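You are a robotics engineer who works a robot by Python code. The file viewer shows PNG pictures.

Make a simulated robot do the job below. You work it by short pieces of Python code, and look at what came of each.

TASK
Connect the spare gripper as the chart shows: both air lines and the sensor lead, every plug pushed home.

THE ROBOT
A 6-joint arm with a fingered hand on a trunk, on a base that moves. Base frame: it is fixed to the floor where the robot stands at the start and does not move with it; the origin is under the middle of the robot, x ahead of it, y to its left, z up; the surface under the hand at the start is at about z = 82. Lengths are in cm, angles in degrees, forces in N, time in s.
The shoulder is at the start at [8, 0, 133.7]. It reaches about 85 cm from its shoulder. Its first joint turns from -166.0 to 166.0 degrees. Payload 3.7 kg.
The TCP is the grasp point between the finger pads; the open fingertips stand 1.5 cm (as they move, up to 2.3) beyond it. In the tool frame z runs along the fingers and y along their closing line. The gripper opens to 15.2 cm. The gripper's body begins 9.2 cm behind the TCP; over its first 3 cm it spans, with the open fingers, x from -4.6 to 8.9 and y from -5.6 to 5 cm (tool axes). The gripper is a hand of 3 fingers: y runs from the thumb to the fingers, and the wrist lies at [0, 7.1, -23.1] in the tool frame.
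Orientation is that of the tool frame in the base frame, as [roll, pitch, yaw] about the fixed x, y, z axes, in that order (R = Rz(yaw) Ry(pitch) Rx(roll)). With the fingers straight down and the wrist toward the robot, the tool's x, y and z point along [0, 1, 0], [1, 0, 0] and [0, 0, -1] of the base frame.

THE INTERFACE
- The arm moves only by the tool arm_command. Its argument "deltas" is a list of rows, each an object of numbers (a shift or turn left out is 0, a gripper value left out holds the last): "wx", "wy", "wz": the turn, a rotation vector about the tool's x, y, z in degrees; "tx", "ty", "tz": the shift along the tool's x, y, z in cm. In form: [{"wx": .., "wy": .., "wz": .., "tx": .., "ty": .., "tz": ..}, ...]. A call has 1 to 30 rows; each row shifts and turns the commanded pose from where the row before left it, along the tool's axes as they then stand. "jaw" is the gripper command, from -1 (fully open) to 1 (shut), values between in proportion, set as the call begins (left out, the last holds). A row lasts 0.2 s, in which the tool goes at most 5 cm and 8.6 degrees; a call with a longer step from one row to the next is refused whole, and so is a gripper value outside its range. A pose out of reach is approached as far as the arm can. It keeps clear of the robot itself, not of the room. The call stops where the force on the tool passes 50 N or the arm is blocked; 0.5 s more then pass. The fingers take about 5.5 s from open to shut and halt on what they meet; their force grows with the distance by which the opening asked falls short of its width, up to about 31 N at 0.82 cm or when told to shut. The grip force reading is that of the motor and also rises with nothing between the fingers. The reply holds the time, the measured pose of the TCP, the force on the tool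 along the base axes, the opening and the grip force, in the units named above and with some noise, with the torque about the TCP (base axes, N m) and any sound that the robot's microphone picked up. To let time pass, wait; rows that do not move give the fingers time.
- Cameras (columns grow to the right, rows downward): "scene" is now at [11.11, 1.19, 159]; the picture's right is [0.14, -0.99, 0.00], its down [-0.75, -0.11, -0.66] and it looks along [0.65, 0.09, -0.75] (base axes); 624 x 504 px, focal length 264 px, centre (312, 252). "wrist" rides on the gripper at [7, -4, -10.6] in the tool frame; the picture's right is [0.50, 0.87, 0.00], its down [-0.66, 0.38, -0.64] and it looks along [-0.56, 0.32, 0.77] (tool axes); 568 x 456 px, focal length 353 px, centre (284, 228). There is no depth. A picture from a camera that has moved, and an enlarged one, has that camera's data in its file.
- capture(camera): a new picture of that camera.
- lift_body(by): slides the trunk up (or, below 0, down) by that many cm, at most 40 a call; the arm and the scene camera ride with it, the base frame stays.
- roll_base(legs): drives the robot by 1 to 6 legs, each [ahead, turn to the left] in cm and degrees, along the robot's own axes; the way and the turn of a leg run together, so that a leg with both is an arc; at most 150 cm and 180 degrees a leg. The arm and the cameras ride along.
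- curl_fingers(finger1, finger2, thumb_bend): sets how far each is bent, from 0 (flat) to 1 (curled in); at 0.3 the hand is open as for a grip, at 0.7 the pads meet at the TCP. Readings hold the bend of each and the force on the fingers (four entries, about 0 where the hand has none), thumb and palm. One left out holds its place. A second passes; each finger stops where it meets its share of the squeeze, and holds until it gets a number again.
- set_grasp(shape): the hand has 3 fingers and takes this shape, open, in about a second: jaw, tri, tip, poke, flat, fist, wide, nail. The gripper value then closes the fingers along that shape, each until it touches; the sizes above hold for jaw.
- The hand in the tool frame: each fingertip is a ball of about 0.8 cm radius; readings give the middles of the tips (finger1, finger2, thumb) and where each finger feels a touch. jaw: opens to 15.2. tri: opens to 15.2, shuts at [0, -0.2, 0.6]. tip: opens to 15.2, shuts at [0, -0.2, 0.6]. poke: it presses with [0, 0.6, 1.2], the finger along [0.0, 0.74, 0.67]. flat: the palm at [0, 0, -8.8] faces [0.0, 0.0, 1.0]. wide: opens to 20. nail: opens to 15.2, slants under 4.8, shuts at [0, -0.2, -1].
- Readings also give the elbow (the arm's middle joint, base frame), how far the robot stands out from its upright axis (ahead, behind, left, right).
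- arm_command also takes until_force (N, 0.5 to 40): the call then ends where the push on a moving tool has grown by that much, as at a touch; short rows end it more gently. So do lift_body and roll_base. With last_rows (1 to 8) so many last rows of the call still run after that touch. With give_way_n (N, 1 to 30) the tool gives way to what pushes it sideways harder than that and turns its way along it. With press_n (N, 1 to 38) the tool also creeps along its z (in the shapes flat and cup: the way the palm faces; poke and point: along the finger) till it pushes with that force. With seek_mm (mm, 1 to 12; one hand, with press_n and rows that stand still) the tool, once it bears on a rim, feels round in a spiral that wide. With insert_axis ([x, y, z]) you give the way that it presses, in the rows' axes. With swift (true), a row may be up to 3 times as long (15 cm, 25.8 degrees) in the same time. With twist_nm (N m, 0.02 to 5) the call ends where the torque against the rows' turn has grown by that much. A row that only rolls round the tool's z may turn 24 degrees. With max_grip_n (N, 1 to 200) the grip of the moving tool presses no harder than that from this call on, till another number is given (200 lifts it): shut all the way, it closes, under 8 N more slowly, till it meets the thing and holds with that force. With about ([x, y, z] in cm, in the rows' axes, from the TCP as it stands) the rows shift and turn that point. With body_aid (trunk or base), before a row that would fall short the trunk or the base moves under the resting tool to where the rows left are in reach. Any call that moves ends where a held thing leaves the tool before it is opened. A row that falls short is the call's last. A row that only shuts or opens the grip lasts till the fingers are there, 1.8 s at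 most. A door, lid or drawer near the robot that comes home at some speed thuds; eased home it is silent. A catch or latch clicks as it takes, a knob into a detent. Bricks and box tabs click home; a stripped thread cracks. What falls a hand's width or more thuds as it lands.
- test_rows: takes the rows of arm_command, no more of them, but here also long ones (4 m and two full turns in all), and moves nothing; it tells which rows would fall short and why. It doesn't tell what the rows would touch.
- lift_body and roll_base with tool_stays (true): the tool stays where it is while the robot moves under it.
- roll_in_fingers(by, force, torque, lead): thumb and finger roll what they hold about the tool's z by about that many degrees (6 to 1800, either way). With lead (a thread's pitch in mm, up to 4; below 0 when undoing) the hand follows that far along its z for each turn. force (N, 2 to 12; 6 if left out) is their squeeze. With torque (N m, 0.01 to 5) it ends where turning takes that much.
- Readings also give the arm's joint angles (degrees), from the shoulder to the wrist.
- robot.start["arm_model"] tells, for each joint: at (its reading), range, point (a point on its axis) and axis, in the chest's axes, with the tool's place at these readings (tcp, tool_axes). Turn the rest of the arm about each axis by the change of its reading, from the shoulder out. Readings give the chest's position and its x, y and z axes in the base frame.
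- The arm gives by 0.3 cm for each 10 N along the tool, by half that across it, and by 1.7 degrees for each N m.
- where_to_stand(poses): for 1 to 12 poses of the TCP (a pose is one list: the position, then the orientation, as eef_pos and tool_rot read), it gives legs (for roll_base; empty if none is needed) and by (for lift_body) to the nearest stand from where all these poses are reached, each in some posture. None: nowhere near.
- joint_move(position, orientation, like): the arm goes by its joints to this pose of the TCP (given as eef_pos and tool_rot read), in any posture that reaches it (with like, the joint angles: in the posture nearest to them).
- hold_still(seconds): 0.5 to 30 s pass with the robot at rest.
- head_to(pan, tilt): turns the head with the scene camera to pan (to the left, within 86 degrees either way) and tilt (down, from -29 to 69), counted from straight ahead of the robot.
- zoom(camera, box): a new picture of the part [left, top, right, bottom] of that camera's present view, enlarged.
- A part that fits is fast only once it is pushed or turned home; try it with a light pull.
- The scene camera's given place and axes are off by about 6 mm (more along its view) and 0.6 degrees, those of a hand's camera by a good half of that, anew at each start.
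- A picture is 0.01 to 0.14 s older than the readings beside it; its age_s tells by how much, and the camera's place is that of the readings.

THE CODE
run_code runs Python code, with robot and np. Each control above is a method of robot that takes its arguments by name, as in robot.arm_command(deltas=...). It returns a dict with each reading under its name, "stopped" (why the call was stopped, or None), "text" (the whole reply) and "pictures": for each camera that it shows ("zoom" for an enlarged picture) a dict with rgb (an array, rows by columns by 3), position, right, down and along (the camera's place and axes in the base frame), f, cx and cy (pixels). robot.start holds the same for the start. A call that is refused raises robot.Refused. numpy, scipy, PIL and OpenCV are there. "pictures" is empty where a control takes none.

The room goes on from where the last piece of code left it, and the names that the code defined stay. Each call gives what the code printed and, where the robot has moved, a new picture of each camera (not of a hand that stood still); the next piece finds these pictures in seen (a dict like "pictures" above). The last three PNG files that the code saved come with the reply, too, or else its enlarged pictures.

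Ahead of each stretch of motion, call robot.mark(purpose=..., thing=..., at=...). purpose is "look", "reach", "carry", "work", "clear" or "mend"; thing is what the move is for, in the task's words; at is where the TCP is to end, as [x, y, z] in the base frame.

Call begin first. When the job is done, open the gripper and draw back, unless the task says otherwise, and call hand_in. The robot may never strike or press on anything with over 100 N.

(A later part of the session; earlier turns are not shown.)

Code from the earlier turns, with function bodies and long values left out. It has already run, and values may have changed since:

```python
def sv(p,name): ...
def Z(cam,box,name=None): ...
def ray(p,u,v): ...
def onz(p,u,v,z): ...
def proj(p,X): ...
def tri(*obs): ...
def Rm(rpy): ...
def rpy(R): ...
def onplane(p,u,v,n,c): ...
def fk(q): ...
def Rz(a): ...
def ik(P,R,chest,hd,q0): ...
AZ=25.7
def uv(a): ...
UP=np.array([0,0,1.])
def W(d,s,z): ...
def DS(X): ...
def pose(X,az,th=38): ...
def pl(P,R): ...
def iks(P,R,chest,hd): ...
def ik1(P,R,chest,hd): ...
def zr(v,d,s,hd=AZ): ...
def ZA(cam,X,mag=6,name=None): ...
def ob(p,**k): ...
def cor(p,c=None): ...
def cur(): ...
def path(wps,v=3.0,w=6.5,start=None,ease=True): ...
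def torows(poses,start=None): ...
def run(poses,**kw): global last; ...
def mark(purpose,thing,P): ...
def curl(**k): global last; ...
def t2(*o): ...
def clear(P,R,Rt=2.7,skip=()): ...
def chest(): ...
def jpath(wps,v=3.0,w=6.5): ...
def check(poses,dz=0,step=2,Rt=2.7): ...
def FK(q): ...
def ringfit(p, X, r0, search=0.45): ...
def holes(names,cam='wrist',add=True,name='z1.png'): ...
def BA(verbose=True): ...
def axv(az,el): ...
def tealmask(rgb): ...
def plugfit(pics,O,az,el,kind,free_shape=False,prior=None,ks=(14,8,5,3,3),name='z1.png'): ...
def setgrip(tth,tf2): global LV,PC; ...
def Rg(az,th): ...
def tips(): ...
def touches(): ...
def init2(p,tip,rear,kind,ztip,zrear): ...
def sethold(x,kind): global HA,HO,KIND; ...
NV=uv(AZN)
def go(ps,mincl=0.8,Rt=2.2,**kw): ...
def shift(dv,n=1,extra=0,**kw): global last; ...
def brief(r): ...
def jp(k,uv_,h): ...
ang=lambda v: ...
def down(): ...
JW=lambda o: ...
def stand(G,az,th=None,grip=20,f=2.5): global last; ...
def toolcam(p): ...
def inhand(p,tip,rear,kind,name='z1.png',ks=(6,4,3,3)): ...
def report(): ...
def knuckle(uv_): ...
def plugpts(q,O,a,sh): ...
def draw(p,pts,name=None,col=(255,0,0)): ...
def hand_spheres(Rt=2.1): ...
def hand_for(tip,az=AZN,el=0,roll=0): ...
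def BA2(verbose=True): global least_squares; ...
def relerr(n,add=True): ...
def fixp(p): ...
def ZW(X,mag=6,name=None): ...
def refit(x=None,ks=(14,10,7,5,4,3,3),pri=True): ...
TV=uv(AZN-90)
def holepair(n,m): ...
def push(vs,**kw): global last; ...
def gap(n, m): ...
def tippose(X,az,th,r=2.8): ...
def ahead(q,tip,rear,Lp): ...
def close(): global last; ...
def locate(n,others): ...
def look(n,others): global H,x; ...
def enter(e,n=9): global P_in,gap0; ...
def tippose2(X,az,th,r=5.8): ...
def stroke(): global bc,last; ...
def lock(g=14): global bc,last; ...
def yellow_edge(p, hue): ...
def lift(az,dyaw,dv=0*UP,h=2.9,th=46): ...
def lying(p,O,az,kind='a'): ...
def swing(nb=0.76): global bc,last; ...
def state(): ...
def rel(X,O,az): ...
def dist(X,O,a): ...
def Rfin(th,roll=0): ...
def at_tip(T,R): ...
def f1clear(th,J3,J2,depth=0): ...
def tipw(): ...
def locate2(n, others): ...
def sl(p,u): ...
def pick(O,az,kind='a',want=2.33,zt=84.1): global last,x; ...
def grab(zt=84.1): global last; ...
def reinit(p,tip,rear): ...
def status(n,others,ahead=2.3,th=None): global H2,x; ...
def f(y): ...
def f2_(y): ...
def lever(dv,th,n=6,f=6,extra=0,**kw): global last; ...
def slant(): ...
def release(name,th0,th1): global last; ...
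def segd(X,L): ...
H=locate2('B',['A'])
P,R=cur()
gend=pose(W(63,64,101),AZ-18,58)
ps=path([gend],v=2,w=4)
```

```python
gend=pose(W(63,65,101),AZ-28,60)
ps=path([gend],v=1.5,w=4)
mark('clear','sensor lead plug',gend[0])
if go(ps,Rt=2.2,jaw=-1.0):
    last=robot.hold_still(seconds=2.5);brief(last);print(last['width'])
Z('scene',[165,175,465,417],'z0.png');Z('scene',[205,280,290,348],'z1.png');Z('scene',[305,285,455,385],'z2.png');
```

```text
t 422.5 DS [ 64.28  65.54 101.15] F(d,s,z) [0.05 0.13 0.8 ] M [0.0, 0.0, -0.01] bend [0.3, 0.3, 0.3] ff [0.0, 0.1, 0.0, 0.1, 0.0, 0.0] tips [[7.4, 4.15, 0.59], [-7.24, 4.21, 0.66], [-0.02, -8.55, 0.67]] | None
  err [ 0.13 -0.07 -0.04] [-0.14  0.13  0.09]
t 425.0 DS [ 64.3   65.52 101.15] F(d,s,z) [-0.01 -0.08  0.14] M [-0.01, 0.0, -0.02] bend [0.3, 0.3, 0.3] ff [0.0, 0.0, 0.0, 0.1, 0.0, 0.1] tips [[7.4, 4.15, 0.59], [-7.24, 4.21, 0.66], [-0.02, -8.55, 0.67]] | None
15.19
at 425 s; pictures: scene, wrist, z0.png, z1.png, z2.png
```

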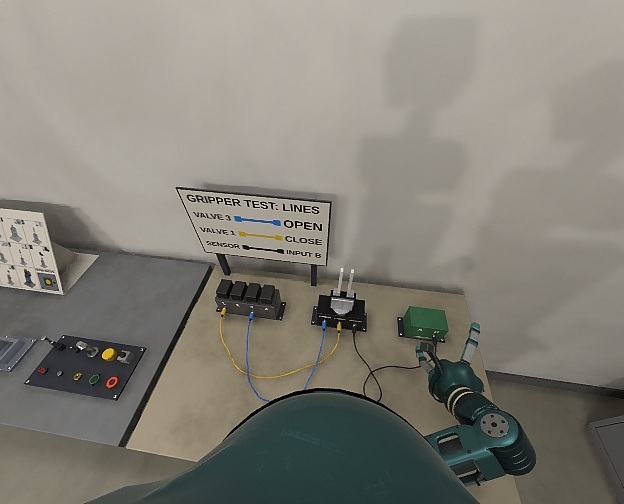

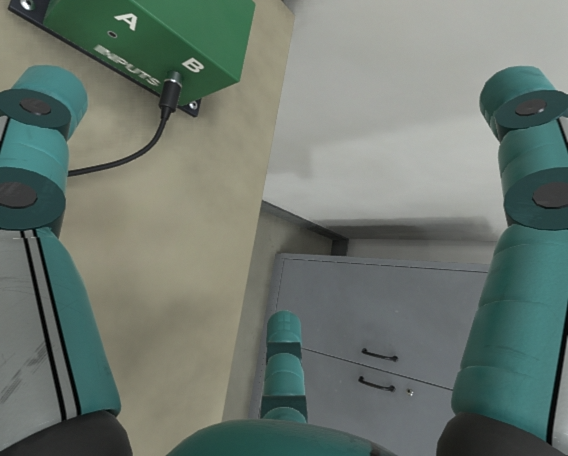

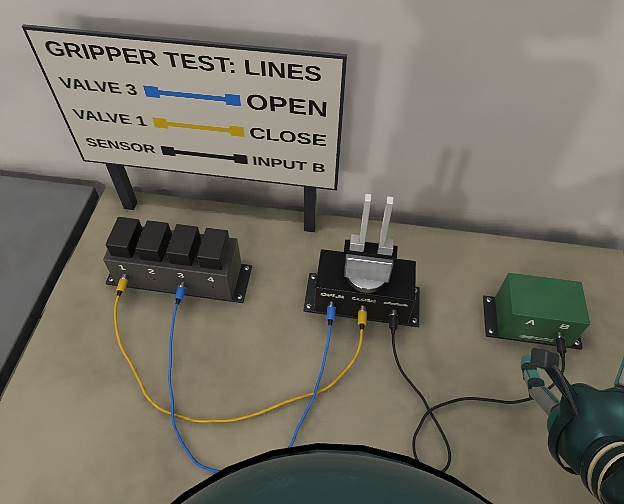

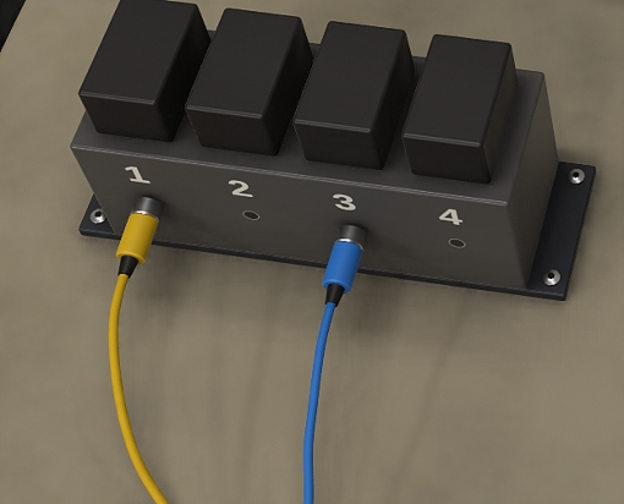

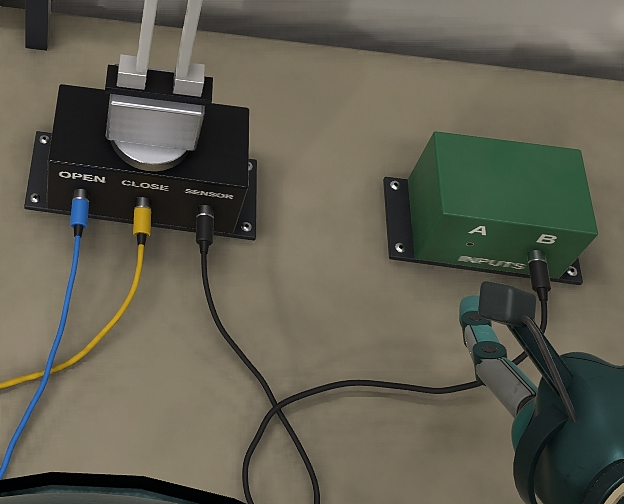

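```python
pv=Z('scene',[205,280,290,348]);pg=Z('scene',[305,285,455,385]);Z('scene',[312,310,366,353],'z0.png');Z('wrist',[110,30,230,126],'z1.png')
def d_(p,u): return onz(cor(p),*u,86.43)@NV
fv=(d_(pv,(250.5,215))+d_(pv,(456.5,243)))/2;fi=d_(pg,(470,244))
print('faces',fv,fi)
for nm,p,u,f_ in (('v1',pv,(124,274),fv),('v3',pv,(331,304),fv),('open',pg,(77.5,236),(fv+fi)/2),('close',pg,(141.5,245),(fv+fi)/2),('sens',pg,(204,254),(fv+fi)/2),('B',pg,(543,300),fi)):
    print(nm,round(f_-d_(p,u),2),'(plug length 3.55)')
```

```text
faces 76.84813362243034 75.79362180070203
v1 3.43 (plug length 3.55)
v3 3.68 (plug length 3.55)
open 3.59 (plug length 3.55)
close 3.7 (plug length 3.55)
sens 3.82 (plug length 3.55)
B 3.7 (plug length 3.55)
at 425 s; pictures: z0.png, z1.png
```

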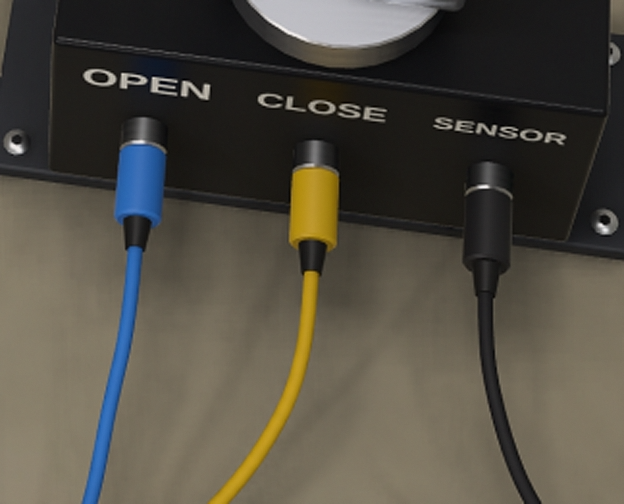

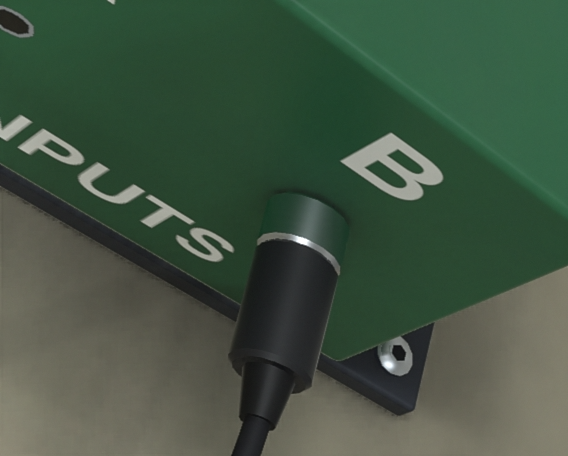

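Request:
hand_in()

```text
Handed in.
```

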